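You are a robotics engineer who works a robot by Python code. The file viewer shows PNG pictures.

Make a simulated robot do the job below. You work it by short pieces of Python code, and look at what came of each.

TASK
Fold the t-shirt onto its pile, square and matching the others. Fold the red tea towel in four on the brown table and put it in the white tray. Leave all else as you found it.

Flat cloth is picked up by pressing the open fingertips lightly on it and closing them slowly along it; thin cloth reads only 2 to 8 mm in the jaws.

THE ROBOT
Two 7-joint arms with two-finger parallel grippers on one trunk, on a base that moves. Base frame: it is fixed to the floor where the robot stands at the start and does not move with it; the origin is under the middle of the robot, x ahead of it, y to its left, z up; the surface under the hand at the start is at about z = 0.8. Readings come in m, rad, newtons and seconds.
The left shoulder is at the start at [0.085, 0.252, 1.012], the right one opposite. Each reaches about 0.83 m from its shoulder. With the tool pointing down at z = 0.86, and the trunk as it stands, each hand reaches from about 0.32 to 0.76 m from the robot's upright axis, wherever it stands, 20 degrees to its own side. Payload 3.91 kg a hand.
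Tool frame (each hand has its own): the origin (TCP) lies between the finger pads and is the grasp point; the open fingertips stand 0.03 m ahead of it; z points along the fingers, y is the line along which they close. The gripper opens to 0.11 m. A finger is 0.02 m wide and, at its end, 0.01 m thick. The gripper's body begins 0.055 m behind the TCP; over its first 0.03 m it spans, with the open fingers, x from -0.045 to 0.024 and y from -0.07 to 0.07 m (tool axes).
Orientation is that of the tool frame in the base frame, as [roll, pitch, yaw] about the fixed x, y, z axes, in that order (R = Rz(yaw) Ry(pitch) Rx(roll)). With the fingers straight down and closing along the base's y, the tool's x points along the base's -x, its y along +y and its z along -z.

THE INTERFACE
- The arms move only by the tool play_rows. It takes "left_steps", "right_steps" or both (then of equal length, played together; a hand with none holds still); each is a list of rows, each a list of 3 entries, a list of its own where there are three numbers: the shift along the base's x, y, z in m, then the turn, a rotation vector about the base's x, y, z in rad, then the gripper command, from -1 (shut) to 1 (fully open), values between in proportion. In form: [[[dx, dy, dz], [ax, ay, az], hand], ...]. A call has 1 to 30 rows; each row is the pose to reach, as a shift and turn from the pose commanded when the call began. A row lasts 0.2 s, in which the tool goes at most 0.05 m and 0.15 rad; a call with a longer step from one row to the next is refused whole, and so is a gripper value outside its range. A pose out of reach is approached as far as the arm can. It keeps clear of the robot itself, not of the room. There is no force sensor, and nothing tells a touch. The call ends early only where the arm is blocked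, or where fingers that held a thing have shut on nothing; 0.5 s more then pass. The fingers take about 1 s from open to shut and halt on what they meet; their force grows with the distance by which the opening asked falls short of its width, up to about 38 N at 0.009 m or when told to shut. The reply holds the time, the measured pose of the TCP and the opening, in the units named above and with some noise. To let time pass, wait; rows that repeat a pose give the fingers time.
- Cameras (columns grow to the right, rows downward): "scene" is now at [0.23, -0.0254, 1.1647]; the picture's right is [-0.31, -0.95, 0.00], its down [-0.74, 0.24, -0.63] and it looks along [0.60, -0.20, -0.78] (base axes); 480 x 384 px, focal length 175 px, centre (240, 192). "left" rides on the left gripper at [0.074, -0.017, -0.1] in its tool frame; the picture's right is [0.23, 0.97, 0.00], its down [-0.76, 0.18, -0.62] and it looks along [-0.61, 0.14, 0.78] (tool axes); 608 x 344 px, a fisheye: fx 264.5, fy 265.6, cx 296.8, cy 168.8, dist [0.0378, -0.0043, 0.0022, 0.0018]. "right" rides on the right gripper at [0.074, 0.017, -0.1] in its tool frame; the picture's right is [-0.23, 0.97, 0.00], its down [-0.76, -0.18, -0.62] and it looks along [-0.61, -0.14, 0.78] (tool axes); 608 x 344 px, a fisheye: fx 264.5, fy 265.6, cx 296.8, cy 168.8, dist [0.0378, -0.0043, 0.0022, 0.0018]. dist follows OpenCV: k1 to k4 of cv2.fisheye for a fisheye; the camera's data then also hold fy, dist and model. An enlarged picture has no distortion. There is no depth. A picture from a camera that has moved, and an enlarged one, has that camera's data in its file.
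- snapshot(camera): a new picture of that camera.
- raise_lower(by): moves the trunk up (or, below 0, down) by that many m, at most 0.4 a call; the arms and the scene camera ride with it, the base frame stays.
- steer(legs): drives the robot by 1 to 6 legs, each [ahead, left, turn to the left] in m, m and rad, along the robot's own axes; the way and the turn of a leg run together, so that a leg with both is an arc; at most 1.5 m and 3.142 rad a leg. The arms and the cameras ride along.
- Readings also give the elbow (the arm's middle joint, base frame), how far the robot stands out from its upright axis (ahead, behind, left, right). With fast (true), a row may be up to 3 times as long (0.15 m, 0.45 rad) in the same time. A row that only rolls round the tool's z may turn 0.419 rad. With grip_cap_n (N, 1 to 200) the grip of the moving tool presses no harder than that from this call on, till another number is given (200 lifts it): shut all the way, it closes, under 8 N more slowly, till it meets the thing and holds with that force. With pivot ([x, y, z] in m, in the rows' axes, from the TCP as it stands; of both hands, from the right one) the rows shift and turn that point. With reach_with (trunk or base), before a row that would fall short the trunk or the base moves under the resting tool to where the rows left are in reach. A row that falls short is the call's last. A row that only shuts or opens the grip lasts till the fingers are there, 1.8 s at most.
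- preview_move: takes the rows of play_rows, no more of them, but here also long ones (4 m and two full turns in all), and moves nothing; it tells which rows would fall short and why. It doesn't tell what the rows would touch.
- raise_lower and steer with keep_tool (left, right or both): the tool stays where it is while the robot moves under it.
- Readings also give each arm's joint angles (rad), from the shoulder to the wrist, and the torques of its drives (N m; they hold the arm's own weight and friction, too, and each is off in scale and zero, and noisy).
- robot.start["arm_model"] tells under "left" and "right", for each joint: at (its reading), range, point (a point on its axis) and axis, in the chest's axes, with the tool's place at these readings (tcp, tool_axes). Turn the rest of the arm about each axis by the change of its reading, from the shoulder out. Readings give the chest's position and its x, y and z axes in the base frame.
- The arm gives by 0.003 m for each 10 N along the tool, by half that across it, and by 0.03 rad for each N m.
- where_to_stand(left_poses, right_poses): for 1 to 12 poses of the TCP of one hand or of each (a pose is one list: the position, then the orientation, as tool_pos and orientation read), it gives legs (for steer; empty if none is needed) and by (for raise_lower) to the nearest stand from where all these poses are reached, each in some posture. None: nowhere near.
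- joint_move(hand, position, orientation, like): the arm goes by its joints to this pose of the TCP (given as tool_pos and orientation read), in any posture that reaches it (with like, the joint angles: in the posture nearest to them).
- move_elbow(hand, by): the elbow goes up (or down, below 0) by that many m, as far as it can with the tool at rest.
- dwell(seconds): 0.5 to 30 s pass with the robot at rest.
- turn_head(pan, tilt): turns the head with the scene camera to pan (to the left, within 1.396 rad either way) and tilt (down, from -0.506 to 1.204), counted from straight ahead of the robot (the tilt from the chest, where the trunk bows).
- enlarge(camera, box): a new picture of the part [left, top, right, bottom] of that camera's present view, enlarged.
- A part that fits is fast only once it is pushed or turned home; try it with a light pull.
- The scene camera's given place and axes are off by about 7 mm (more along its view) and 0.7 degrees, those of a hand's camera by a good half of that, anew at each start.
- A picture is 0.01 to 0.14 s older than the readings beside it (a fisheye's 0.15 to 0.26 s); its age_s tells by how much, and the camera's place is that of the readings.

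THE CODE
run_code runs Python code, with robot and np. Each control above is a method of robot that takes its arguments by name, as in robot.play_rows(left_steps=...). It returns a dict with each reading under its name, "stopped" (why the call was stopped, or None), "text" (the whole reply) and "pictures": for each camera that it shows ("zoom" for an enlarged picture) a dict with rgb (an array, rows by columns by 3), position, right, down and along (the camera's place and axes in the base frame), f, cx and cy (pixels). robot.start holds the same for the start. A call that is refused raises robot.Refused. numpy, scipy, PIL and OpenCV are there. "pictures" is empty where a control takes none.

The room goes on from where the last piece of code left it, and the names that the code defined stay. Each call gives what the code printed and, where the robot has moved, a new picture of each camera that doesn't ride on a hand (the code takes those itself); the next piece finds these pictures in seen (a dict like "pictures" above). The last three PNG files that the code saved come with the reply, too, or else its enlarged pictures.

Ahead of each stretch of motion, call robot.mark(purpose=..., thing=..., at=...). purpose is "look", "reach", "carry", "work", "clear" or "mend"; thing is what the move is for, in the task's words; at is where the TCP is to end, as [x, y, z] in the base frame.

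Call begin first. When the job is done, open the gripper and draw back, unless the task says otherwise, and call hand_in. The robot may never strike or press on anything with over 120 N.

Request:
begin()

```text
The code runs in /workdir/runs/start0.
t: 0.0
left_tool_pos: [0.3702, 0.3212, 0.9459]
left_orientation: [3.135, 0.005, -3.138]
left_grip_width: 0.1099
left_joint angles: [2.684, 1.292, -1.67, 2.3, 1.923, -1.765, 1.038]
left_joint torques: [9.28, -4.8, 5.78, -2.32, 0.03, 0.04, 0.01]
left_elbow: [0.1931, 0.5639, 1.067]
right_tool_pos: [0.5195, -0.1243, 0.9804]
right_orientation: [3.133, 0.002, 3.134]
right_grip_width: 0.1099
right_joint angles: [2.559, 0.518, -1.606, 1.649, 1.911, -1.686, 1.154]
right_joint torques: [18.75, 0.68, 8.11, -3.22, 0.22, 0.03, 0.61]
right_elbow: [0.3692, -0.3911, 1.1219]
trunk travel left (down, up): [-0.272, 0.243]
robot x, y, heading: [-0.0001, -0.0007, 0.001]
stands out: [0.57, 0.32, 0.63, 0.46]
chest position: [0.069, 0.0, 1.0235]
chest axes: [[0.8182, 0.0, -0.5749], [0.0, 1.0, 0.0], [0.5749, 0.0, 0.8182]]
head pan, tilt: [-0.318, 0.892]
at 0 s; pictures: scene
```

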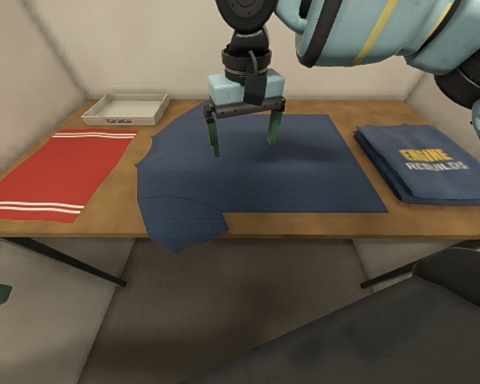

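```python
import json
print({k:(v if k not in('pictures','arm_model','text') else '...') for k,v in robot.start.items()})
print(json.dumps(robot.start['arm_model']))
from PIL import Image
import cv2
p=robot.start['pictures']['scene']
print({k:v for k,v in p.items() if k!='rgb'})
r=robot.snapshot(camera='left'); pl=r['pictures']['left']; Image.fromarray(pl['rgb']).save('l.png')
r=robot.snapshot(camera='right'); pr=r['pictures']['right']; Image.fromarray(pr['rgb']).save('r.png')
print({k:v for k,v in pr.items() if k!='rgb'})
r=robot.enlarge(camera='scene',box=[0,60,480,300]); z=r['pictures']['zoom']; Image.fromarray(z['rgb']).save('z.png')
print(z['rgb'].shape,{k:v for k,v in z.items() if k!='rgb'})
```

```text
{'stopped': None, 'text': '...', 't': 0.0, 'left_tool_pos': [0.3702, 0.3212, 0.9459], 'left_orientation': [3.135, 0.005, -3.138], 'left_grip_width': 0.1099, 'left_joint angles': [2.684, 1.292, -1.67, 2.3, 1.923, -1.765, 1.038], 'left_joint torques': [9.28, -4.8, 5.78, -2.32, 0.03, 0.04, 0.01], 'left_elbow': [0.1931, 0.5639, 1.067], 'right_tool_pos': [0.5195, -0.1243, 0.9804], 'right_orientation': [3.133, 0.002, 3.134], 'right_grip_width': 0.1099, 'right_joint angles': [2.559, 0.518, -1.606, 1.649, 1.911, -1.686, 1.154], 'right_joint torques': [18.75, 0.68, 8.11, -3.22, 0.22, 0.03, 0.61], 'right_elbow': [0.3692, -0.3911, 1.1219], 'trunk travel left (down, up)': [-0.272, 0.243], 'robot x, y, heading': [-0.0001, -0.0007, 0.001], 'stands out': [0.57, 0.32, 0.63, 0.46], 'chest position': [0.069, 0.0, 1.0235], 'chest axes': [[0.8182, 0.0, -0.5749], [0.0, 1.0, 0.0], [0.5749, 0.0, 0.8182]], 'head pan, tilt': [-0.318, 0.892], 'pictures': '...', 'arm_model': '...'}
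{"left": {"at": [2.68344, 1.29137, -1.66941, 2.30034, 1.92353, -1.76488, 1.0383], "range": [[-1.15192, 2.96706], [-0.40143, 2.56563], [-2.56563, 2.56563], [0.03491, 2.51327], [-2.86234, 2.86234], [-2.00713, 2.00713], [-3.00197, 3.00197]], "point": [[0.02, 0.182, 0.0], [0.02, 0.252, 0.0], [0.0322, 0.348, 0.0247], [0.0759, 0.5637, 0.1068], [0.1184, 0.4966, 0.1721], [0.181, 0.32, 0.2644], [0.2129, 0.3204, 0.2196]], "axis": [[0.0, -1.0, 0.0], [-0.8969, 0.0, 0.4422], [-0.122, -0.9612, -0.2474], [0.8507, 0.0272, -0.525], [-0.2998, 0.8453, -0.4421], [-0.6991, -0.5101, -0.5011], [-0.5791, -0.0072, 0.8152]], "slides": [false, false, false, false, false, false, false], "tcp": [0.291, 0.3213, 0.1095], "tool_axes": [[-0.8152, -0.0028, -0.5791], [-0.0065, 1.0, 0.0043], [0.5791, 0.0072, -0.8152]]}, "right": {"at": [2.55883, 0.51854, -1.60518, 1.65021, 1.91096, -1.68686, 1.15384], "range": [[-1.15192, 2.96706], [-0.40143, 2.56563], [-2.56563, 2.56563], [0.03491, 2.51327], [-2.86234, 2.86234], [-2.00713, 2.00713], [-3.00197, 3.00197]], "point": [[0.02, -0.182, 0.0], [0.02, -0.252, 0.0], [0.0677, -0.3015, 0.0724], [0.1881, -0.3909, 0.2532], [0.2289, -0.3147, 0.3088], [0.2838, -0.1258, 0.379], [0.3155, -0.1253, 0.334]], "axis": [[0.0, -1.0, 0.0], [0.8349, 0.0, -0.5504], [0.478, -0.4956, 0.7252], [-0.825, 0.0299, 0.5643], [0.2625, 0.9046, 0.3359], [0.7471, -0.4108, 0.5226], [0.5762, 0.0082, -0.8172]], "slides": [false, false, false, false, false, false, false], "tcp": [0.3933, -0.1242, 0.2237], "tool_axes": [[-0.8173, 0.0064, -0.5762], [0.0005, 0.9999, 0.0104], [0.5762, 0.0082, -0.8172]]}}
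{'position': array([ 0.23  , -0.0254,  1.1647]), 'right': array([-0.3123, -0.95  ,  0.    ]), 'down': array([-0.7389,  0.2429, -0.6286]), 'along': array([ 0.5971, -0.1963, -0.7778]), 'f': 174.6, 'cx': 240.0, 'cy': 192.0, 'age_s': 0.046}
{'position': array([ 0.446 , -0.1064,  1.0812]), 'right': array([0.2337, 0.9722, 0.0092]), 'down': array([ 0.7592, -0.1884,  0.623 ]), 'along': array([ 0.6074, -0.1386, -0.7822]), 'f': 264.5, 'cx': 296.8, 'cy': 168.8, 'fy': 265.6, 'dist': array([ 0.0378, -0.0043,  0.0022,  0.0018]), 'model': 'fisheye', 'age_s': 0.221}
(384, 480, 3) {'position': array([ 0.23  , -0.0254,  1.1647]), 'right': array([-0.3123, -0.95  ,  0.    ]), 'down': array([-0.7389,  0.2429, -0.6286]), 'along': array([ 0.5971, -0.1963, -0.7778]), 'f': 174.6, 'cx': 240.0, 'cy': 192.0, 'age_s': 0.046}
at 0 s; pictures: l.png, r.png, z.png
```

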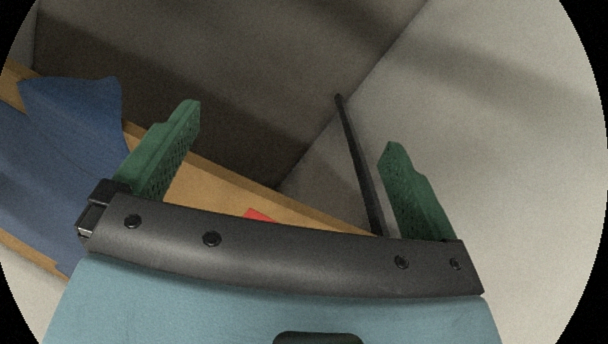

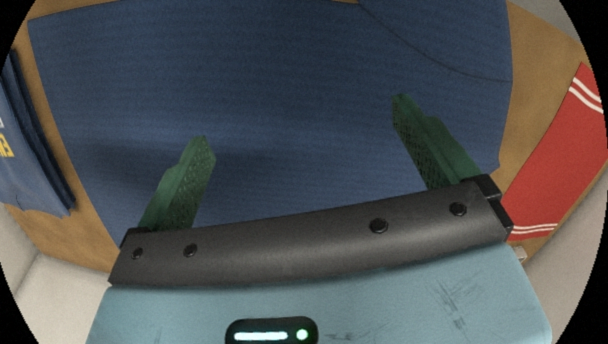

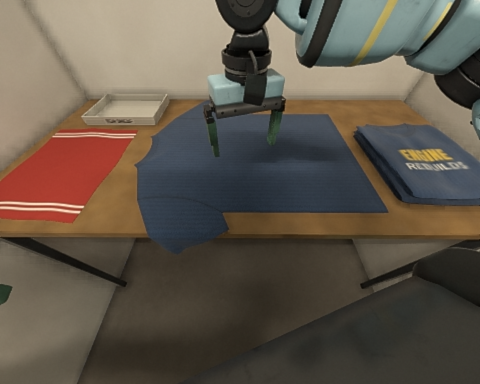

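```python
def zoom(cam,box,name):
    r=robot.enlarge(camera=cam,box=box); z=r['pictures']['zoom']; Image.fromarray(z['rgb']).save(name); return z
z1=zoom('scene',[340,100,480,212],'z1.png')
z2=zoom('scene',[0,80,190,232],'z2.png')
z3=zoom('scene',[120,80,400,270],'z3.png')
for z in (z1,z2,z3): print(z['rgb'].shape,{k:v for k,v in z.items() if k!='rgb'})
```

```text
(384, 480, 3) {'position': array([ 0.23  , -0.0254,  1.1647]), 'right': array([-0.3123, -0.95  ,  0.    ]), 'down': array([-0.7389,  0.2429, -0.6286]), 'along': array([ 0.5971, -0.1963, -0.7778]), 'f': 598.8, 'cx': -342.9, 'cy': 315.4, 'age_s': 0.046}
(384, 480, 3) {'position': array([ 0.23  , -0.0254,  1.1647]), 'right': array([-0.3123, -0.95  ,  0.    ]), 'down': array([-0.7389,  0.2429, -0.6286]), 'along': array([ 0.5971, -0.1963, -0.7778]), 'f': 441.2, 'cx': 606.3, 'cy': 282.9, 'age_s': 0.046}
(384, 480, 3) {'position': array([ 0.23  , -0.0254,  1.1647]), 'right': array([-0.3123, -0.95  ,  0.    ]), 'down': array([-0.7389,  0.2429, -0.6286]), 'along': array([ 0.5971, -0.1963, -0.7778]), 'f': 299.4, 'cx': 205.7, 'cy': 221.1, 'age_s': 0.046}
at 0 s; pictures: z1.png, z2.png, z3.png
```

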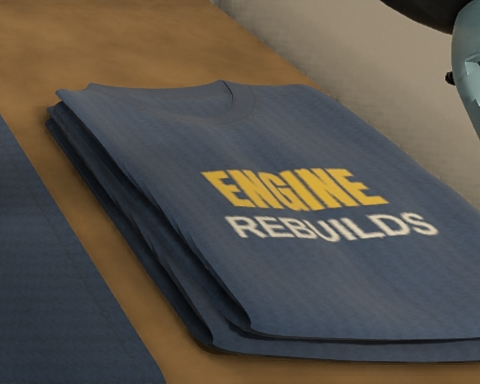

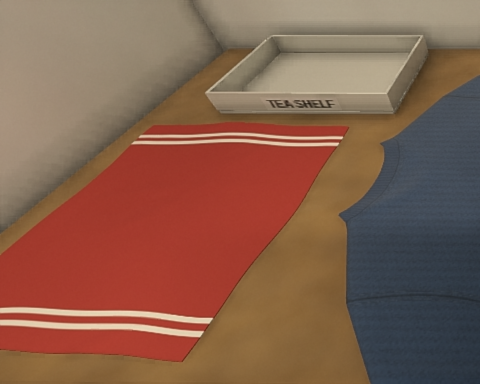

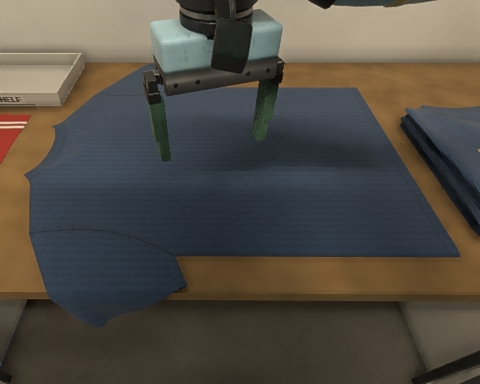

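```python
def ray(p,u,v):
    u=np.atleast_1d(np.asarray(u,float)); v=np.atleast_1d(np.asarray(v,float))
    if p.get('model')=='fisheye':
        K=np.array([[p['f'],0,p['cx']],[0,p['fy'],p['cy']],[0,0,1.]])
        x=(u-p['cx'])/p['f']; y=(v-p['cy'])/p['fy']; td=np.hypot(x,y); th=td.copy(); k=p['dist']
        for _ in range(20):
            th=td/(1+k[0]*th**2+k[1]*th**4+k[2]*th**6+k[3]*th**8)
        s=np.sin(th)/np.maximum(td,1e-9)
        d=np.stack([x*s,y*s,np.cos(th)],-1)
    else:
        d=np.stack([(u-p['cx'])/p['f'],(v-p['cy'])/p['f'],np.ones_like(u)],-1)
    R=np.stack([p['right'],p['down'],p['along']],0)
    w=d@R
    return w/np.linalg.norm(w,axis=-1,keepdims=True)
def unproj(p,u,v,z=0.8):
    w=ray(p,u,v); o=np.array(p['position']); t=(z-o[2])/w[:,2]
    r=o+w*t[:,None]
    return r[0] if len(r)==1 else r
def proj(p,P):
    P=np.asarray(P,float); R=np.stack([p['right'],p['down'],p['along']],0)
    c=(P-np.array(p['position']))@R.T
    if p.get('model')=='fisheye':
        r=np.hypot(c[...,0],c[...,1]); th=np.arctan2(r,c[...,2]); k=p['dist']
        td=th*(1+k[0]*th**2+k[1]*th**4+k[2]*th**6+k[3]*th**8)
        s=td/np.maximum(r,1e-9)
        return np.stack([p['f']*c[...,0]*s+p['cx'],p['fy']*c[...,1]*s+p['cy']],-1)
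    zz=np.where(c[...,2]>1e-3,c[...,2],np.nan)
    return np.stack([p['f']*c[...,0]/zz+p['cx'],p['f']*c[...,1]/zz+p['cy']],-1)
def tri(obs):
    A=np.zeros((3,3)); b=np.zeros(3)
    for p,u,v in obs:
        d=ray(p,u,v)[0]; M=np.eye(3)-np.outer(d,d); A+=M; b+=M@np.array(p['position'])
    X=np.linalg.solve(A,b)
    return X,[np.round(np.linalg.norm(np.cross(X-np.array(p['position']),ray(p,u,v)[0])),4) for p,u,v in obs]
S0=robot.start['pictures']['scene']
for nm,uv in dict(nearL=(0,236),nearR=(470,239),farL=(90,100),farR=(402,100),hemN=(388,212),hemF=(329,114)).items():
    print(nm,unproj(S0,*uv))
print(tri([(S0,388,212),(pr,27,21)]))
print(tri([(S0,229,229),(pl,19,83)]))
print(tri([(S0,76,221),(pr,582,63),(pl,248,209)]))
print(tri([(S0,135,164),(pr,499,166)]))
```

```text
nearL [0.5572885  0.43066636 0.8       ]
nearR [ 0.22491898 -0.55775058  0.8       ]
farL [1.25468646 0.3762811  0.8       ]
farR [ 0.7989436  -1.01006448  0.8       ]
hemN [ 0.33631912 -0.44329021  0.8       ]
hemF [ 0.79358234 -0.60443655  0.8       ]
(array([ 0.33721705, -0.44673915,  0.79675906]), [np.float64(0.0002), np.float64(0.0002)])
(array([ 0.42945684, -0.06089906,  0.78531652]), [np.float64(0.007), np.float64(0.007)])
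(array([0.56409611, 0.29730997, 0.80001715]), [np.float64(0.0159), np.float64(0.0091), np.float64(0.0071)])
(array([0.72811758, 0.16077349, 0.80062426]), [np.float64(0.0078), np.float64(0.0078)])
at 0 s; pictures: none, as the robot has not moved
```

```python
YAW=-0.32
def T2B(u,v,z=0.8):
    c,s=np.cos(YAW),np.sin(YAW); return np.array([c*u-s*v,s*u+c*v,z])
def B2T(P):
    P=np.asarray(P,float); c,s=np.cos(YAW),np.sin(YAW); return np.stack([c*P[...,0]+s*P[...,1],-s*P[...,0]+c*P[...,1],P[...,2]],-1)
def top(p,u0=0.25,u1=1.15,v0=-0.95,v1=0.85,res=0.0015,z=0.8,name=None,grid=True,step=0.1):
    us=np.arange(u1,u0,-res); vs=np.arange(v1,v0,-res)
    U,V=np.meshgrid(us,vs,indexing='ij'); c,s=np.cos(YAW),np.sin(YAW)
    P=np.stack([c*U-s*V,s*U+c*V,np.full_like(U,z)],-1)
    q=np.nan_to_num(proj(p,P),nan=-10).astype(np.float32)
    im=cv2.remap(np.ascontiguousarray(p['rgb']),q[...,0]-0.5*(p.get('model')!='fisheye'),q[...,1]-0.5*(p.get('model')!='fisheye'),cv2.INTER_CUBIC)
    if grid: im=addgrid(im,u0,u1,v0,v1,res,step)
    if name: Image.fromarray(im).save(name)
    return im
def addgrid(im,u0,u1,v0,v1,res,step=0.1):
    o=im.copy()
    for u in np.arange(np.ceil(u0/step)*step,u1,step):
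        y=int(round((u1-u)/res)); cv2.line(o,(0,y),(o.shape[1],y),(255,255,255),1)
    for v in np.arange(np.ceil(v0/step)*step,v1,step):
        x=int(round((v1-v)/res)); cv2.line(o,(x,0),(x,o.shape[0]),(255,255,255),1)
    im=cv2.addWeighted(im,0.8,o,0.2,0)
    for u in np.arange(np.ceil(u0/step)*step,u1,step):
        y=int(round((u1-u)/res)); cv2.putText(im,'%.2f'%u,(2,y-2),0,0.4,(255,255,0),1)
    for v in np.arange(np.ceil(v0/step)*step,v1,step):
        x=int(round((v1-v)/res)); cv2.putText(im,'%.2f'%v,(x+2,12),0,0.4,(255,255,0),1)
    return im
top(S0,name='t0.png')
robot.mark(purpose='look',thing='pile of t-shirts',at=list(robot.start['right_tool_pos']))
r=robot.turn_head(pan=-0.95,tilt=0.75); print(r['text'])
S1=robot.snapshot(camera='scene')['pictures']['scene']
top(S1,name='t1.png');
```

```text
t: 1.4
left_tool_pos: [0.3702, 0.3212, 0.9459]
left_orientation: [3.135, 0.005, -3.138]
left_grip_width: 0.1099
left_joint angles: [2.684, 1.292, -1.67, 2.3, 1.923, -1.765, 1.038]
left_joint torques: [8.82, -5.02, 5.91, -2.38, -0.02, 0.05, 0.06]
left_elbow: [0.1931, 0.5639, 1.067]
right_tool_pos: [0.5195, -0.1243, 0.9804]
right_orientation: [3.133, 0.002, 3.134]
right_grip_width: 0.1099
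right_joint angles: [2.559, 0.518, -1.606, 1.649, 1.911, -1.686, 1.154]
right_joint torques: [18.6, 0.62, 8.39, -2.81, 0.19, -0.02, 0.56]
right_elbow: [0.3692, -0.3911, 1.1219]
trunk travel left (down, up): [-0.272, 0.243]
robot x, y, heading: [-0.0001, -0.0007, 0.001]
stands out: [0.57, 0.32, 0.63, 0.46]
chest position: [0.069, 0.0, 1.0235]
chest axes: [[0.8182, 0.0, -0.5749], [0.0, 1.0, 0.0], [0.5749, 0.0, 0.8182]]
head pan, tilt: [-0.949, 0.75]
at 1 s; pictures: scene, t0.png, t1.png
```

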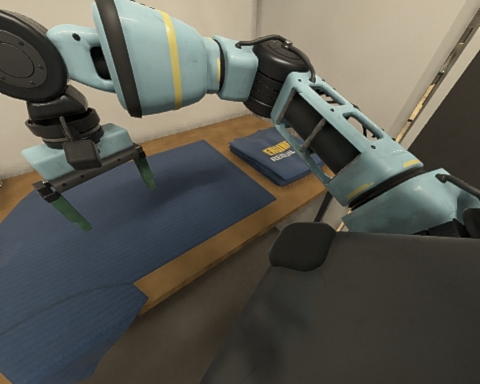

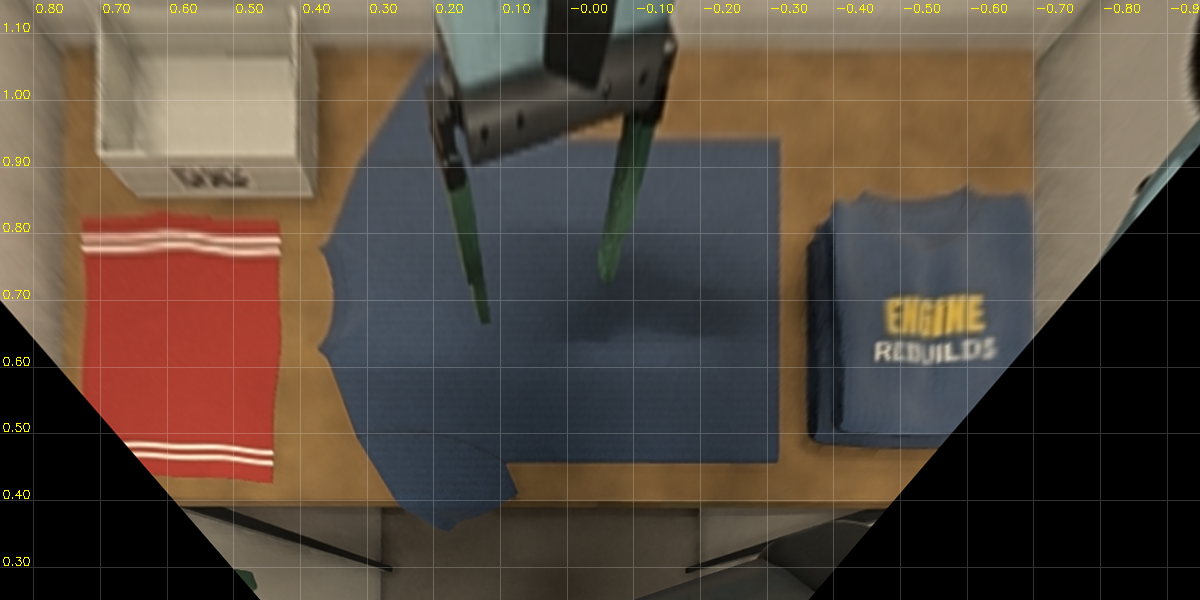

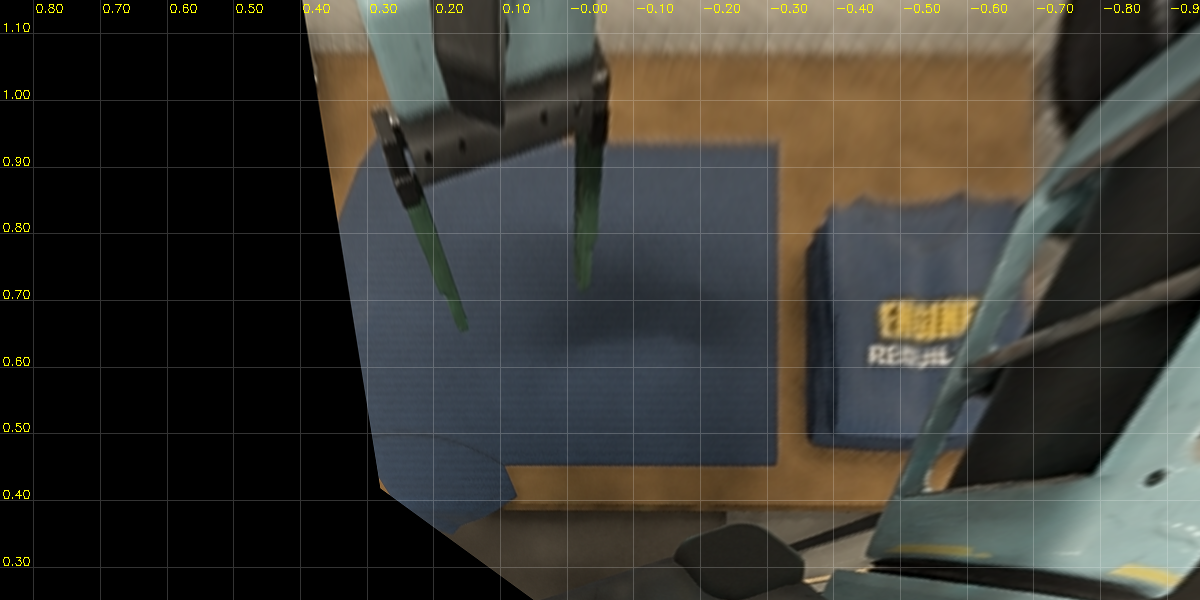

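```python
from scipy.spatial.transform import Rotation as Rot
def Rt(az=0.0,lean=0.0,side=0.0):
    # tool frame in TABLE terms: fingers down, closing along v; lean>0: fingertips point ahead (about closing axis); az: turn about vertical
    R0=np.diag([-1.,1,-1])
    return Rot.from_euler('z',YAW+az).as_matrix()@Rot.from_euler('x',side).as_matrix()@Rot.from_euler('y',-lean).as_matrix()@R0
def pose(u,v,z,az=0,lean=0,side=0):
    return [float(x) for x in T2B(u,v,z)]+[float(x) for x in Rot.from_matrix(Rt(az,lean,side)).as_euler('xyz')]
print(Rt(0,0.5))
for lean in (0,0.4,0.7):
    r=robot.where_to_stand(left_poses=[pose(1.03,0.19,0.83,0,lean)],right_poses=[pose(0.93,-0.29,0.83,0,lean)])
    print(lean,r['text'] if isinstance(r,dict) and 'text' in r else r)
print({k:v for k,v in S1.items() if k!='rgb'})
z=zoom('scene',[215,110,335,206],'z1.png')
```

```text
[[-0.83303245  0.31456656  0.4550877 ]
 [ 0.27605813  0.94923542 -0.15081124]
 [-0.47942554  0.         -0.87758256]]
0 legs: [[0.3, -0.15, 0.0], [0.0, 0.0, -0.524]]
by: 0.1
0.4 legs: [[0.3, -0.15, 0.0], [0.0, 0.0, -0.524]]
by: 0.1
0.7 legs: [[0.3, 0.0, 0.0], [0.0, 0.0, -0.524]]
by: 0.0
{'position': array([ 0.2046, -0.0722,  1.1767]), 'right': array([-0.813 , -0.5823,  0.    ]), 'down': array([-0.3971,  0.5544, -0.7314]), 'along': array([ 0.4259, -0.5946, -0.6819]), 'f': 174.6, 'cx': 240.0, 'cy': 192.0, 'age_s': 0.035}
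at 1 s; pictures: scene, z1.png
```

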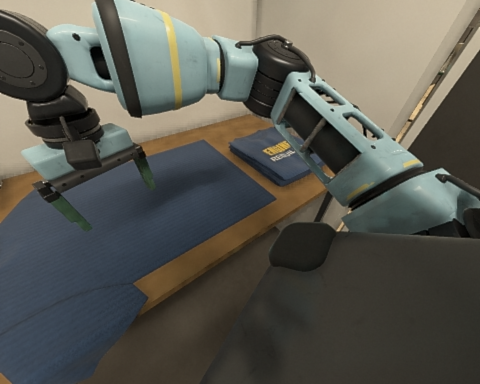

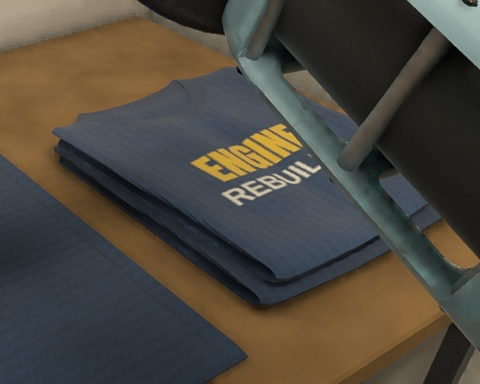

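```python
robot.mark(purpose='reach',thing='t-shirt',at=list(T2B(0.47,-0.29,0.83)))
r=robot.raise_lower(by=0.10); print(r['text'])
r=robot.steer(legs=[[0,0,-0.321]]); print(r['text'])
r=robot.turn_head(pan=0.0,tilt=1.0); print(r['text'])
S2=robot.snapshot(camera='scene')['pictures']['scene']
print({k:v for k,v in S2.items() if k!='rgb'})
top(S2,name='t1.png');
```

```text
t: 3.3
left_tool_pos: [0.3706, 0.3206, 1.0451]
left_orientation: [3.131, 0.005, -3.14]
left_grip_width: 0.1099
left_joint angles: [1.911, 1.183, -0.904, 2.243, 1.841, -2.011, 1.098]
left_joint torques: [11.03, 1.62, 5.61, -1.73, 0.05, -0.09, 0.05]
left_elbow: [0.2191, 0.5509, 1.0992]
right_tool_pos: [0.5194, -0.1245, 1.0794]
right_orientation: [3.133, -0.002, 3.136]
right_grip_width: 0.1099
right_joint angles: [2.143, 0.436, -1.154, 1.573, 1.637, -2.005, 1.169]
right_joint torques: [20.33, 0.33, 7.76, -0.85, 0.33, -0.09, 0.59]
right_elbow: [0.3822, -0.368, 1.137]
trunk travel left (down, up): [-0.372, 0.143]
robot x, y, heading: [-0.0, -0.0007, 0.001]
stands out: [0.57, 0.3, 0.63, 0.44]
chest position: [0.0528, 0.0, 1.1155]
chest axes: [[0.8716, 0.0, -0.4902], [0.0, 1.0, 0.0], [0.4902, 0.0, 0.8716]]
head pan, tilt: [-0.949, 0.75]
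t: 4.8
left_tool_pos: [0.4536, 0.1858, 1.0455]
left_orientation: [3.131, 0.007, 2.817]
left_grip_width: 0.1099
left_joint angles: [1.913, 1.185, -0.904, 2.243, 1.841, -2.011, 1.096]
left_joint torques: [9.98, 2.31, 5.84, -1.17, 0.0, 0.13, -0.05]
left_elbow: [0.383, 0.452, 1.0989]
right_tool_pos: [0.4522, -0.2838, 1.0802]
right_orientation: [3.133, 0.0, 2.81]
right_grip_width: 0.1099
right_joint angles: [2.143, 0.436, -1.154, 1.571, 1.637, -2.005, 1.168]
right_joint torques: [20.23, 0.46, 7.61, -1.26, 0.18, -0.09, 0.62]
right_elbow: [0.2439, -0.471, 1.1368]
trunk travel left (down, up): [-0.37, 0.144]
robot x, y, heading: [0.0005, 0.0005, -0.324]
stands out: [0.57, 0.3, 0.63, 0.44]
chest position: [0.0497, -0.0164, 1.1156]
chest axes: [[0.8256, -0.2798, -0.4899], [0.3209, 0.9471, -0.0002], [0.4641, -0.157, 0.8718]]
head pan, tilt: [-0.949, 0.75]
t: 6.4
left_tool_pos: [0.4537, 0.1853, 1.0456]
left_orientation: [3.131, 0.007, 2.817]
left_grip_width: 0.1099
left_joint angles: [1.911, 1.185, -0.904, 2.243, 1.841, -2.011, 1.096]
left_joint torques: [10.71, 1.87, 5.74, -1.38, -0.01, 0.02, 0.03]
left_elbow: [0.384, 0.4521, 1.0989]
right_tool_pos: [0.4521, -0.2843, 1.0803]
right_orientation: [3.133, 0.0, 2.808]
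right_grip_width: 0.1099
right_joint angles: [2.145, 0.436, -1.154, 1.571, 1.637, -2.005, 1.168]
right_joint torques: [19.58, 0.6, 7.83, -1.04, 0.19, 0.0, 0.59]
right_elbow: [0.2431, -0.4712, 1.137]
trunk travel left (down, up): [-0.37, 0.144]
robot x, y, heading: [0.0005, 0.0005, -0.324]
stands out: [0.57, 0.3, 0.63, 0.44]
chest position: [0.0497, -0.0168, 1.1156]
chest axes: [[0.8255, -0.2801, -0.49], [0.3213, 0.947, 0.0], [0.464, -0.1574, 0.8717]]
head pan, tilt: [-0.002, 1.0]
{'position': array([ 0.1891, -0.0643,  1.2562]), 'right': array([-0.3226, -0.9465,  0.    ]), 'down': array([-0.7967,  0.2716, -0.5399]), 'along': array([ 0.511 , -0.1742, -0.8417]), 'f': 174.6, 'cx': 240.0, 'cy': 192.0, 'age_s': 0.017}
at 6 s; pictures: scene, t1.png
```

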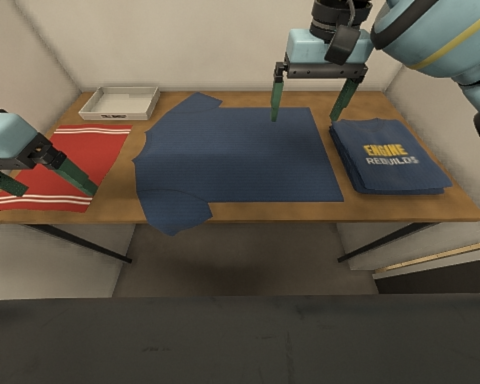

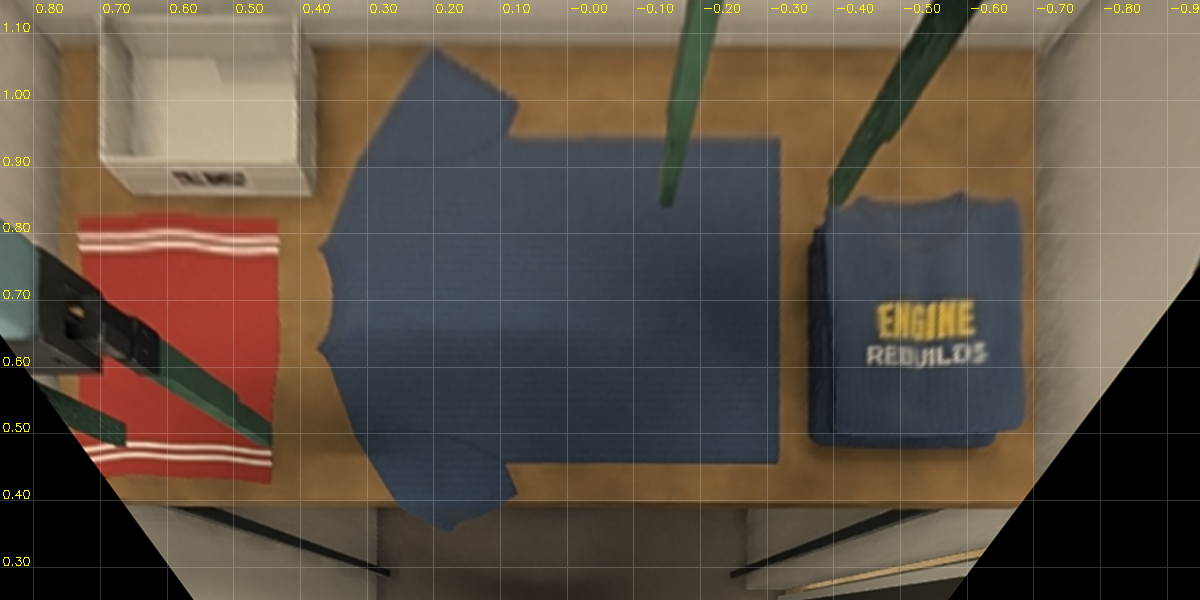

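```python
Zp=zoom('scene',[320,100,460,212],'z1.png')
Zc=zoom('scene',[115,85,245,189],'z2.png')
Zs=zoom('scene',[125,160,235,248],'z3.png')
PR=robot.snapshot(camera='right')['pictures']['right']
```

```text
at 6 s; pictures: z1.png, z2.png, z3.png
```

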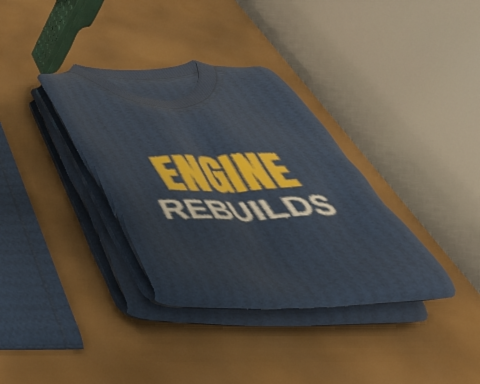

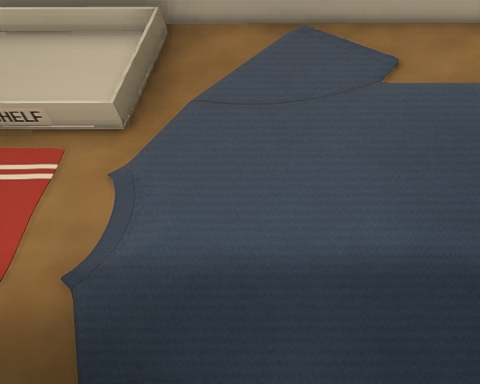

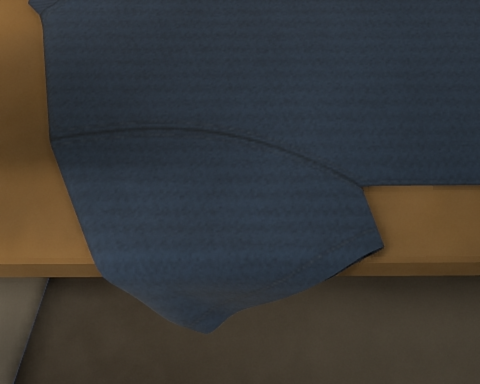

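```python
Image.fromarray(PR['rgb']).save('r.png')
Zr=zoom('right',[40,20,260,200],'z2.png')
top(PR,u0=0.35,u1=0.95,v0=-0.75,v1=-0.2,res=0.0008,z=0.835,name='t1.png',step=0.05);
```

```text
at 6 s; pictures: r.png, z2.png, t1.png
```

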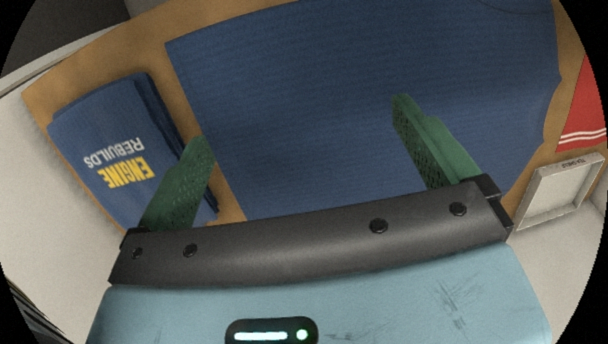

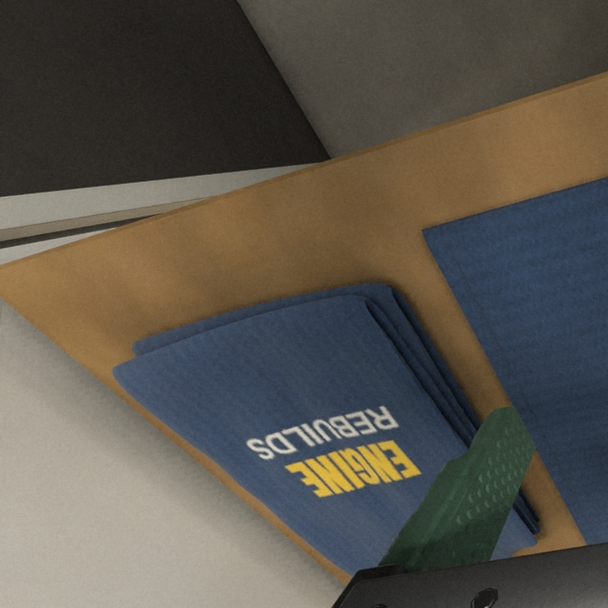

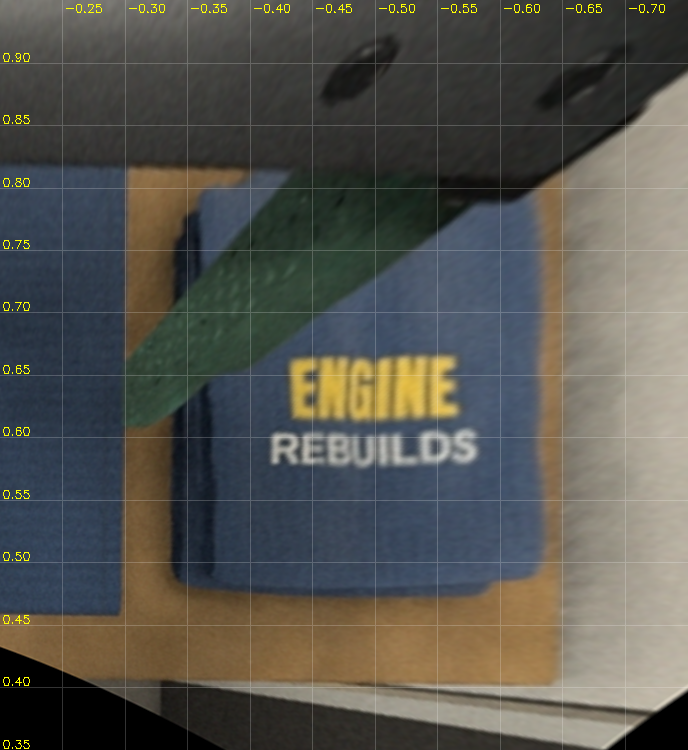

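```python
np.set_printoptions(precision=4,suppress=True)
for nm,a,b in [('topNL',(156,305),(366,296)),('topNR',(455,293),(113,372)),('E',(149,156),(421,472)),('Eright',(277,153),(321,497)),('botNR',(427,318),(133,345)),('botNL',(128,316),(390,286)),('hem',(83,349),(423,230)),('FL',(39,76),(537,544))]:
    X,e=tri([(Zp,*a),(Zr,*b)]); print(nm,B2T(X),e)
for zt in (0.835,0.845):
  print(zt,[B2T(unproj(Zp,*a,z=zt))[:2] for a in [(156,305),(455,293),(39,76),(270,69),(75,66),(195,61)]])
for nm,a in dict(collarF=(108,175),collarN=(62,279),shF=(191,101),tipF=(305,27),lowF=(399,62),pitF=(383,83)).items(): print(nm,B2T(unproj(Zc,*a,z=0.802)))
for nm,a in dict(shN=(51,140),pitN=(362,186),lowN=(383,246),edgeL=(97,264),tipN=(207,333),tabtop=(420,262),tabbot=(420,275)).items(): print(nm,B2T(unproj(Zs,*a,z=0.802)))
for nm,a in dict(hemN=(344,202),hemF=(310,108)).items(): print(nm,B2T(unproj(S2,*a,z=0.802)))
```

```text
topNL [ 0.4919 -0.3846  0.8122] [np.float64(0.0022), np.float64(0.0022)]
topNR [ 0.4929 -0.6404  0.8266] [np.float64(0.0004), np.float64(0.0004)]
E [ 0.6687 -0.4423  0.824 ] [np.float64(0.0007), np.float64(0.0007)]
Eright [ 0.6767 -0.5826  0.8194] [np.float64(0.0009), np.float64(0.0009)]
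botNR [ 0.4789 -0.6245  0.8075] [np.float64(0.0012), np.float64(0.0012)]
botNL [ 0.4919 -0.3705  0.7945] [np.float64(0.0014), np.float64(0.0014)]
hem [ 0.46   -0.3195  0.7908] [np.float64(0.0024), np.float64(0.0024)]
FL [ 0.8397 -0.3899  0.7967] [np.float64(0.0011), np.float64(0.0011)]
0.835 [array([ 0.4772, -0.3676]), array([ 0.4874, -0.6285]), array([ 0.7865, -0.3587]), array([ 0.797 , -0.6246]), array([ 0.8044, -0.405 ]), array([ 0.8125, -0.5459])]
0.845 [array([ 0.4706, -0.3589]), array([ 0.4805, -0.6136]), array([ 0.7726, -0.3502]), array([ 0.7828, -0.6098]), array([ 0.79  , -0.3955]), array([ 0.7979, -0.533 ])]
collarF [0.7744 0.3723 0.802 ]
collarN [0.6248 0.3728 0.802 ]
shF [0.9071 0.3124 0.802 ]
tipF [1.0702 0.1976 0.802 ]
lowF [0.987  0.0699 0.802 ]
pitF [0.9419 0.0874 0.802 ]
shN [0.4934 0.315  0.802 ]
pitN [0.4543 0.0915 0.802 ]
lowN [0.4096 0.0739 0.802 ]
edgeL [0.3985 0.2562 0.802 ]
tipN [0.3527 0.1767 0.802 ]
tabtop [0.3981 0.0493 0.802 ]
tabbot [0.3892 0.0488 0.802 ]
hemN [ 0.453  -0.3138  0.802 ]
hemF [ 0.9345 -0.3207  0.802 ]
at 6 s; pictures: none, as the robot has not moved
```

```python
print('left wall floor',B2T(unproj(S2,[134,113],[226,296],z=0)))
print('right wall floor',B2T(unproj(S2,[338,360],[226,292],z=0)))
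print('legs',B2T(unproj(S2,[131,338],[262,261],z=0)))
def hitv(p,u,v,V):
    o=B2T(np.array(p['position'])); d=B2T(ray(p,u,v)[0]); return o+d*(V-o[1])/d[1]
print('far corner',hitv(S2,70,80,0.82),hitv(S2,395,80,-0.78))
AM=robot.start['arm_model']
def fk(side,q):
    m=AM[side]; R=np.eye(3); t=np.zeros(3); pts=[]
    for i in range(7):
        a=np.array(m['axis'][i]); a=a/np.linalg.norm(a); p=np.array(m['point'][i]); pts.append(R@p+t)
        Ri=Rot.from_rotvec(a*(q[i]-m['at'][i])).as_matrix()
        t=R@(p-Ri@p)+t; R=R@Ri
    return R@np.array(m['tcp'])+t, R@np.array(m['tool_axes']).T, pts
last=r
def chest(r): return np.array(r['chest position']),np.array(r['chest axes']).T
for s in('left','right'):
    cp,cR=chest(r); p,R,pts=fk(s,r[s+'_joint angles']); print(cp+cR@p,r[s+'_tool_pos'],Rot.from_matrix(cR@R).as_euler('xyz'),[B2T(cp+cR@x) for x in (pts[1],pts[3],pts[5])])
CMD={}
def sync(r,sides=('left','right')):
    for s in sides:
        CMD[s]=dict(p=np.array(r[s+'_tool_pos']),R=Rot.from_euler('xyz',r[s+'_orientation']).as_matrix(),w=CMD.get(s,{}).get('w',0.11))
sync(r)
def tipT(s,r=None):
    if r is None: return B2T(CMD[s]['p']+0.03*CMD[s]['R'][:,2])
    return B2T(np.array(r[s+'_tool_pos'])+0.03*Rot.from_euler('xyz',r[s+'_orientation']).as_matrix()[:,2])
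def K(u,v,z,R,w): # key pose by fingertip midpoint in table frame
    return dict(tip=T2B(u,v,z),R=R,w=w)
def cur(s): return dict(tip=CMD[s]['p']+0.03*CMD[s]['R'][:,2],R=CMD[s]['R'],w=CMD[s]['w'])
def lerp(a,b,t):
    rv=Rot.from_matrix(b['R']@a['R'].T).as_rotvec()
    return dict(tip=a['tip']+(b['tip']-a['tip'])*t,R=Rot.from_rotvec(rv*t).as_matrix()@a['R'],w=a['w']+(b['w']-a['w'])*t)
def seg(a,b,n,ease=False):
    ts=np.arange(1,n+1)/n
    if ease: ts=0.5*ts+0.5*(3*ts**2-2*ts**3)
    return [lerp(a,b,t) for t in ts]
def torows(s,ks):
    rows=[]
    for k in ks:
        p=k['tip']-0.03*k['R'][:,2]
        rows.append([[float(x) for x in p-CMD[s]['p']],[float(x) for x in Rot.from_matrix(k['R']@CMD[s]['R'].T).as_rotvec()],float(np.clip(k['w']/0.055-1,-1,1))])
    return rows
def show(r):
    print('t',r['t'],'stopped',r['stopped'],'base',B2T([*r['robot x, y, heading'][:2],0])[:2],round(r['robot x, y, heading'][2]-YAW,3),'out',r['stands out'],'chestz',r['chest position'][2])
    for s in('left','right'):
        print(' ',s,'tip',tipT(s,r),'err',(tipT(s,r)-tipT(s))*1000,'w',r[s+'_grip_width'],'elb',B2T(r[s+'_elbow']),'\n     q',r[s+'_joint angles'],'tq',r[s+'_joint torques'])
def play(L=None,R=None,quiet=False,**kw):
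    global last
    n=len(L or R)
    for i in range(0,n,30):
        a={}
        if L: a['left_steps']=torows('left',L[i:i+30])
        if R: a['right_steps']=torows('right',R[i:i+30])
        r=robot.play_rows(**a,**kw); last=r
        for s,ks in(('left',L),('right',R)):
            if ks:
                k=ks[i:i+30][-1]; CMD[s]=dict(p=k['tip']-0.03*k['R'][:,2],R=k['R'],w=k['w'])
        if r['stopped']:
            print('STOPPED',r['text']); break
    if not quiet: show(r)
    return r
def prev(L=None,R=None):
    a={}
    if L: a['left_steps']=torows('left',L)
    if R: a['right_steps']=torows('right',R)
    r=robot.preview_move(**a); print(r['text'])
def snap(c,name=None):
    p=robot.snapshot(camera=c)['pictures'][c]
    if name: Image.fromarray(p['rgb']).save(name)
    return p
H=np.pi/2
L=seg(cur('left'),K(0.43,0.20,0.835,Rt(-H),0.04),13,True); R_=seg(cur('right'),K(0.482,-0.295,0.835,Rt(H),0.045),13,True)
prev(L,R_)
```

```text
left wall floor [[0.7054 0.7996 0.    ]
 [0.248  0.7835 0.    ]]
right wall floor [[ 0.6922 -0.7504  0.    ]
 [ 0.2564 -0.7522  0.    ]]
legs [[ 0.4463  0.7375  0.    ]
 [ 0.4408 -0.6719  0.    ]]
far corner [1.1266 0.82   0.8342] [ 1.1303 -0.78    0.8263]
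[0.4536 0.1856 1.0453] [0.4537, 0.1853, 1.0456] [3.1306 0.0052 2.8166] [array([0.0717, 0.2516, 1.1058]), array([0.2219, 0.55  , 1.099 ]), array([0.3712, 0.3168, 1.2353])]
[ 0.4522 -0.2843  1.0805] [0.4521, -0.2843, 1.0803] [ 3.1328 -0.0001  2.8091] [array([ 0.0681, -0.2524,  1.1058]), array([ 0.3792, -0.3703,  1.1374]), array([ 0.5187, -0.1294,  1.2705])]
every row is in reach
at 6 s; pictures: scene
```

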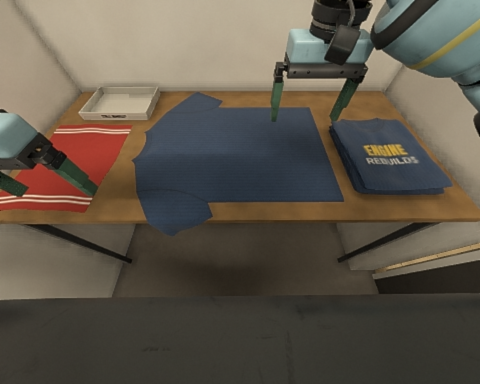

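```python
L2=L+[K(0.43,0.20,0.80,Rt(-H),0.04),K(0.55,0.20,0.92,Rt(-H),0.0),K(0.66,0.20,0.86,Rt(-H),0.0),K(0.70,0.20,0.81,Rt(-H),0.0)]
R2=R_+[K(0.482,-0.295,0.80,Rt(H),0.04),K(0.56,-0.295,0.87,Rt(H),0.0),K(0.61,-0.295,0.85,Rt(H),0.0),K(0.66,-0.295,0.81,Rt(H),0.0)]
prev(L2,R2)
from scipy.optimize import least_squares
CH={0.0:(0.069,1.0235,0.6125),0.1:(0.0528,1.1155,0.5123)}
def chestT(ub,vb,hd,h=0.1):
    x=np.interp(h,[-0.1,0,0.1,0.243],[0.085,0.069,0.0528,0.03]); z=np.interp(h,[-0.1,0,0.1,0.243],[0.93,1.0235,1.1155,1.25]); pit=np.interp(h,[-0.1,0,0.1,0.243],[0.71,0.6125,0.5123,0.37])
    Rz=Rot.from_euler('z',YAW+hd).as_matrix()
    return T2B(ub,vb,0)+Rz@np.array([x,0,z]), Rz@Rot.from_euler('y',pit).as_matrix()
def ik(s,k,ch,q0):
    cp,cR=ch; pt=cR.T@(k['tip']-0.03*k['R'][:,2]-cp); Rg=cR.T@k['R']; rg=np.array(AM[s]['range']); q0=np.clip(np.array(q0),rg[:,0]+0.021,rg[:,1]-0.021)
    def f(q):
        p,R,_=fk(s,q); return np.r_[(p-pt)*10,Rot.from_matrix(R@Rg.T).as_rotvec()*2,(q-q0)*0.01]
    o=least_squares(f,q0,bounds=(rg[:,0]+0.02,rg[:,1]-0.02)); e=f(o.x); _,_,pts=fk(s,o.x)
    return o.x,np.linalg.norm(e[:3])/10,np.linalg.norm(e[3:6])/2,B2T(cp+cR@pts[3])
for ub in (0.25,0.3,0.34):
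  for h in (0,0.1):
    print(ub,h,ik('left',K(1.0,0.2,0.8,Rt(-H),0),chestT(ub,0,0,h),last['left_joint angles'])[:3],ik('right',K(0.915,-0.295,0.8,Rt(H),0),chestT(ub,0,0,h),last['right_joint angles'])[:3])
```

```text
every row is in reach
0.25 0 (array([ 2.1776,  0.011 , -1.3791,  0.1892,  1.3758, -1.5418, -1.3959]), np.float64(0.012575582215189998), np.float64(0.059650987496953606)) (array([ 2.0881,  0.5767, -1.3477,  1.0706,  1.4178, -1.6816, -1.0943]), np.float64(1.2798354695807114e-05), np.float64(7.339737758823408e-05))
0.25 0.1 (array([ 1.9308,  0.0121, -1.3345,  0.1883,  1.3019, -1.3555, -1.3971]), np.float64(0.023804538882226035), np.float64(0.10980345162559639)) (array([ 1.8768,  0.4992, -1.4197,  0.901 ,  1.3971, -1.4984, -1.1764]), np.float64(1.722554964710942e-05), np.float64(9.125534756582118e-05))
0.3 0 (array([ 2.1186,  0.271 , -1.3518,  0.7583,  1.381 , -1.6631, -1.099 ]), np.float64(3.4685298243044245e-05), np.float64(0.00016038355411887142)) (array([ 2.0392,  0.7266, -1.3104,  1.3836,  1.4332, -1.711 , -0.9375]), np.float64(8.114136948745452e-06), np.float64(5.8057684351465264e-05))
0.3 0.1 (array([ 1.9117,  0.1282, -1.4   ,  0.4438,  1.364 , -1.4804, -1.2603]), np.float64(8.62709677908244e-05), np.float64(0.00039593702361204316)) (array([ 1.8419,  0.6744, -1.4202,  1.2576,  1.3924, -1.5114, -0.9965]), np.float64(9.42072370638873e-06), np.float64(6.546399579226217e-05))
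0.34 0 (array([ 2.0715,  0.4224, -1.3201,  1.1008,  1.3858, -1.7055, -0.9176]), np.float64(1.8809167214632124e-05), np.float64(8.871648659828672e-05)) (array([ 2.0016,  0.8256, -1.2814,  1.5891,  1.4492, -1.727 , -0.8346]), np.float64(6.670996954988939e-06), np.float64(5.409703560829066e-05))
0.34 0.1 (array([ 1.8634,  0.3561, -1.3973,  0.9374,  1.3487, -1.5254, -1.0022]), np.float64(2.408667420249878e-05), np.float64(0.00011054869366788385)) (array([ 1.8181,  0.7842, -1.4216,  1.478 ,  1.3884, -1.5142, -0.8857]), np.float64(7.252874362109892e-06), np.float64(5.99881130664945e-05))
at 6 s; pictures: scene
```

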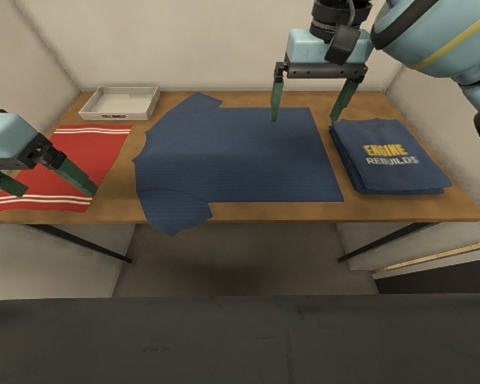

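```python
robot.mark(purpose='reach',thing='t-shirt',at=list(T2B(0.482,-0.295,0.83)))
r=play(L,R_)
PL=snap('left','l.png'); PR=snap('right','r.png')
```

```text
Traceback (most recent call last):
  File "code12", line 3, in <module>
    r=play(L,R_)
  File "code10", line 55, in play
    r=robot.play_rows(**a,**kw); last=r
Refused: row 7 steps farther than a row can; nothing moved
at 6 s; pictures: scene
```

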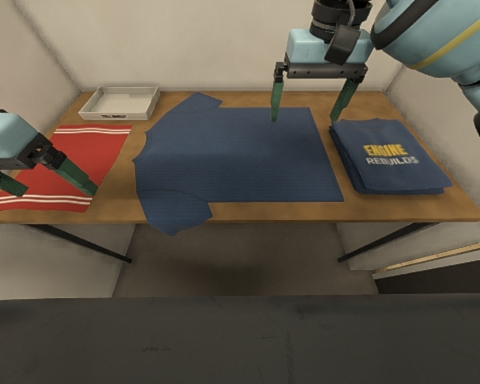

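```python
def nrows(a,b,vl=0.04,va=0.115):
    return max(2,int(np.ceil(max(np.linalg.norm((b['tip']-0.03*b['R'][:,2])-(a['tip']-0.03*a['R'][:,2]))/vl*1.05,np.linalg.norm(Rot.from_matrix(b['R']@a['R'].T).as_rotvec())/va))))
L=seg(cur('left'),K(0.43,0.20,0.835,Rt(-H),0.04),15,True); R_=seg(cur('right'),K(0.482,-0.295,0.835,Rt(H),0.045),15,True)
r=play(L,R_)
PL=snap('left','l.png'); PR=snap('right','r.png')
```

```text
t 9.9 stopped None base [0.0003 0.0006] -0.004 out [0.54, 0.3, 0.55, 0.58] chestz 1.1158
  left tip [0.4299 0.1995 0.8347] err [-0.1309 -0.5167 -0.2998] w 0.0399 elb [0.3027 0.4785 1.023 ] 
     q [1.7, 0.84, -1.285, 2.117, 1.354, -1.698, -0.339] tq [14.5, 2.19, 6.45, 1.61, -0.03, -0.06, 0.01]
  right tip [ 0.4818 -0.2951  0.8348] err [-0.2276 -0.1277 -0.1995] w 0.0448 elb [ 0.2675 -0.5182  1.0719] 
     q [1.904, 1.002, -1.503, 1.915, 1.45, -1.524, -0.67] tq [15.24, 2.53, 8.39, 0.17, 0.08, 0.06, 0.65]
at 10 s; pictures: scene, l.png, r.png
```

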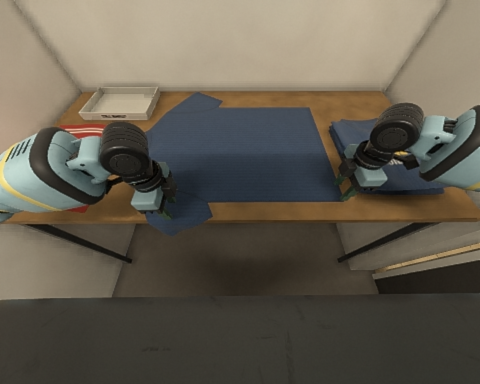

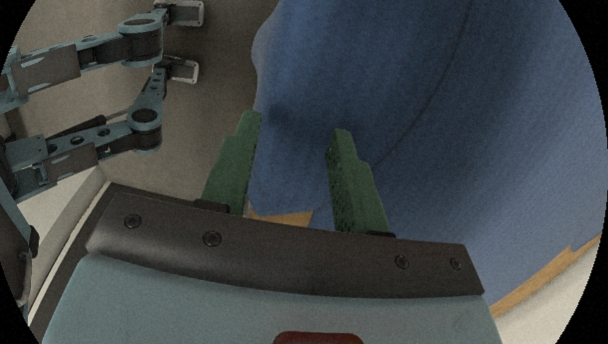

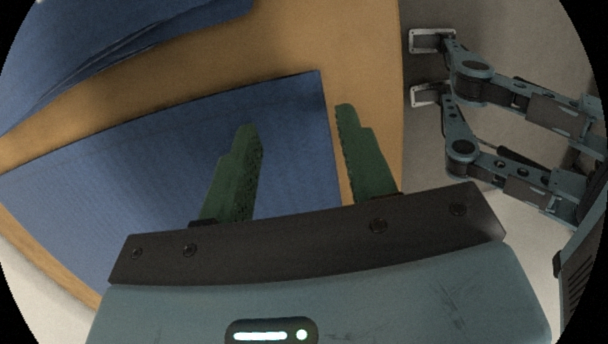

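```python
for nm,a,b in [('Lknee',(143,23),(462,146)),('Rknee',(144,116),(472,69)),('Lfoot',(203,13),(411,97)),('Rfoot',(198,70),(410,42))]:
    X,e=tri([(PL,*a),(PR,*b)]); print(nm,B2T(X),e)
print('hem corner',B2T(unproj(PR,320,70,0.802)),B2T(unproj(PR,339,190,0.802)),B2T(unproj(PR,100,118,0.802)))
print('table edge',B2T(unproj(PR,402,100,0.80)),B2T(unproj(PL,246,205,0.80)))
for s,P in(('left',PL),('right',PR)):
    k=cur(s); print(s,[proj(P,k['tip']+sg*k['R'][:,1]*k['w']/2) for sg in(-1,1)])
def pinview(p,direction,up=(0,0,1),f=300,size=(640,560),name=None):
    a=np.array(direction,float); a/=np.linalg.norm(a); rt=np.cross(a,up); rt/=np.linalg.norm(rt); dn=np.cross(a,rt)
    xs,ys=np.meshgrid(np.arange(size[0]),np.arange(size[1]))
    P=np.array(p['position'])+a+((xs-size[0]/2)/f)[...,None]*rt+((ys-size[1]/2)/f)[...,None]*dn
    q=np.nan_to_num(proj(p,P),nan=-10).astype(np.float32); im=cv2.remap(np.ascontiguousarray(p['rgb']),q[...,0],q[...,1],cv2.INTER_CUBIC)
    if name: Image.fromarray(im).save(name)
    return dict(rgb=im,position=p['position'],right=rt,down=dn,along=a,f=f,cx=size[0]/2,cy=size[1]/2)
VR=pinview(PR,T2B(-0.45,0.37,-0.3),name='z1.png',f=400)
VL=pinview(PL,T2B(-0.45,-0.27,-0.3),name='z2.png',f=400)
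Zf=zoom('right',[220,60,400,200],'z3.png')
```

```text
Lknee [0.0507 0.1434 0.3401] [np.float64(0.0053), np.float64(0.0053)]
Rknee [ 0.0531 -0.1153  0.3515] [np.float64(0.0023), np.float64(0.0023)]
Lfoot [ 0.097   0.1289 -0.0138] [np.float64(0.0025), np.float64(0.0025)]
Rfoot [ 0.0906 -0.1003 -0.0274] [np.float64(0.0042), np.float64(0.0042)]
hem corner [ 0.4619 -0.3148  0.802 ] [ 0.4638 -0.21    0.802 ] [ 0.639  -0.3274  0.802 ]
table edge [ 0.4084 -0.2828  0.8   ] [0.4065 0.0943 0.8   ]
left [array([262.4971, 123.0028]), array([331.2437, 136.8406])]
right [array([257.8741, 135.8593]), array([334.7505, 120.7708])]
at 10 s; pictures: z1.png, z2.png, z3.png
```

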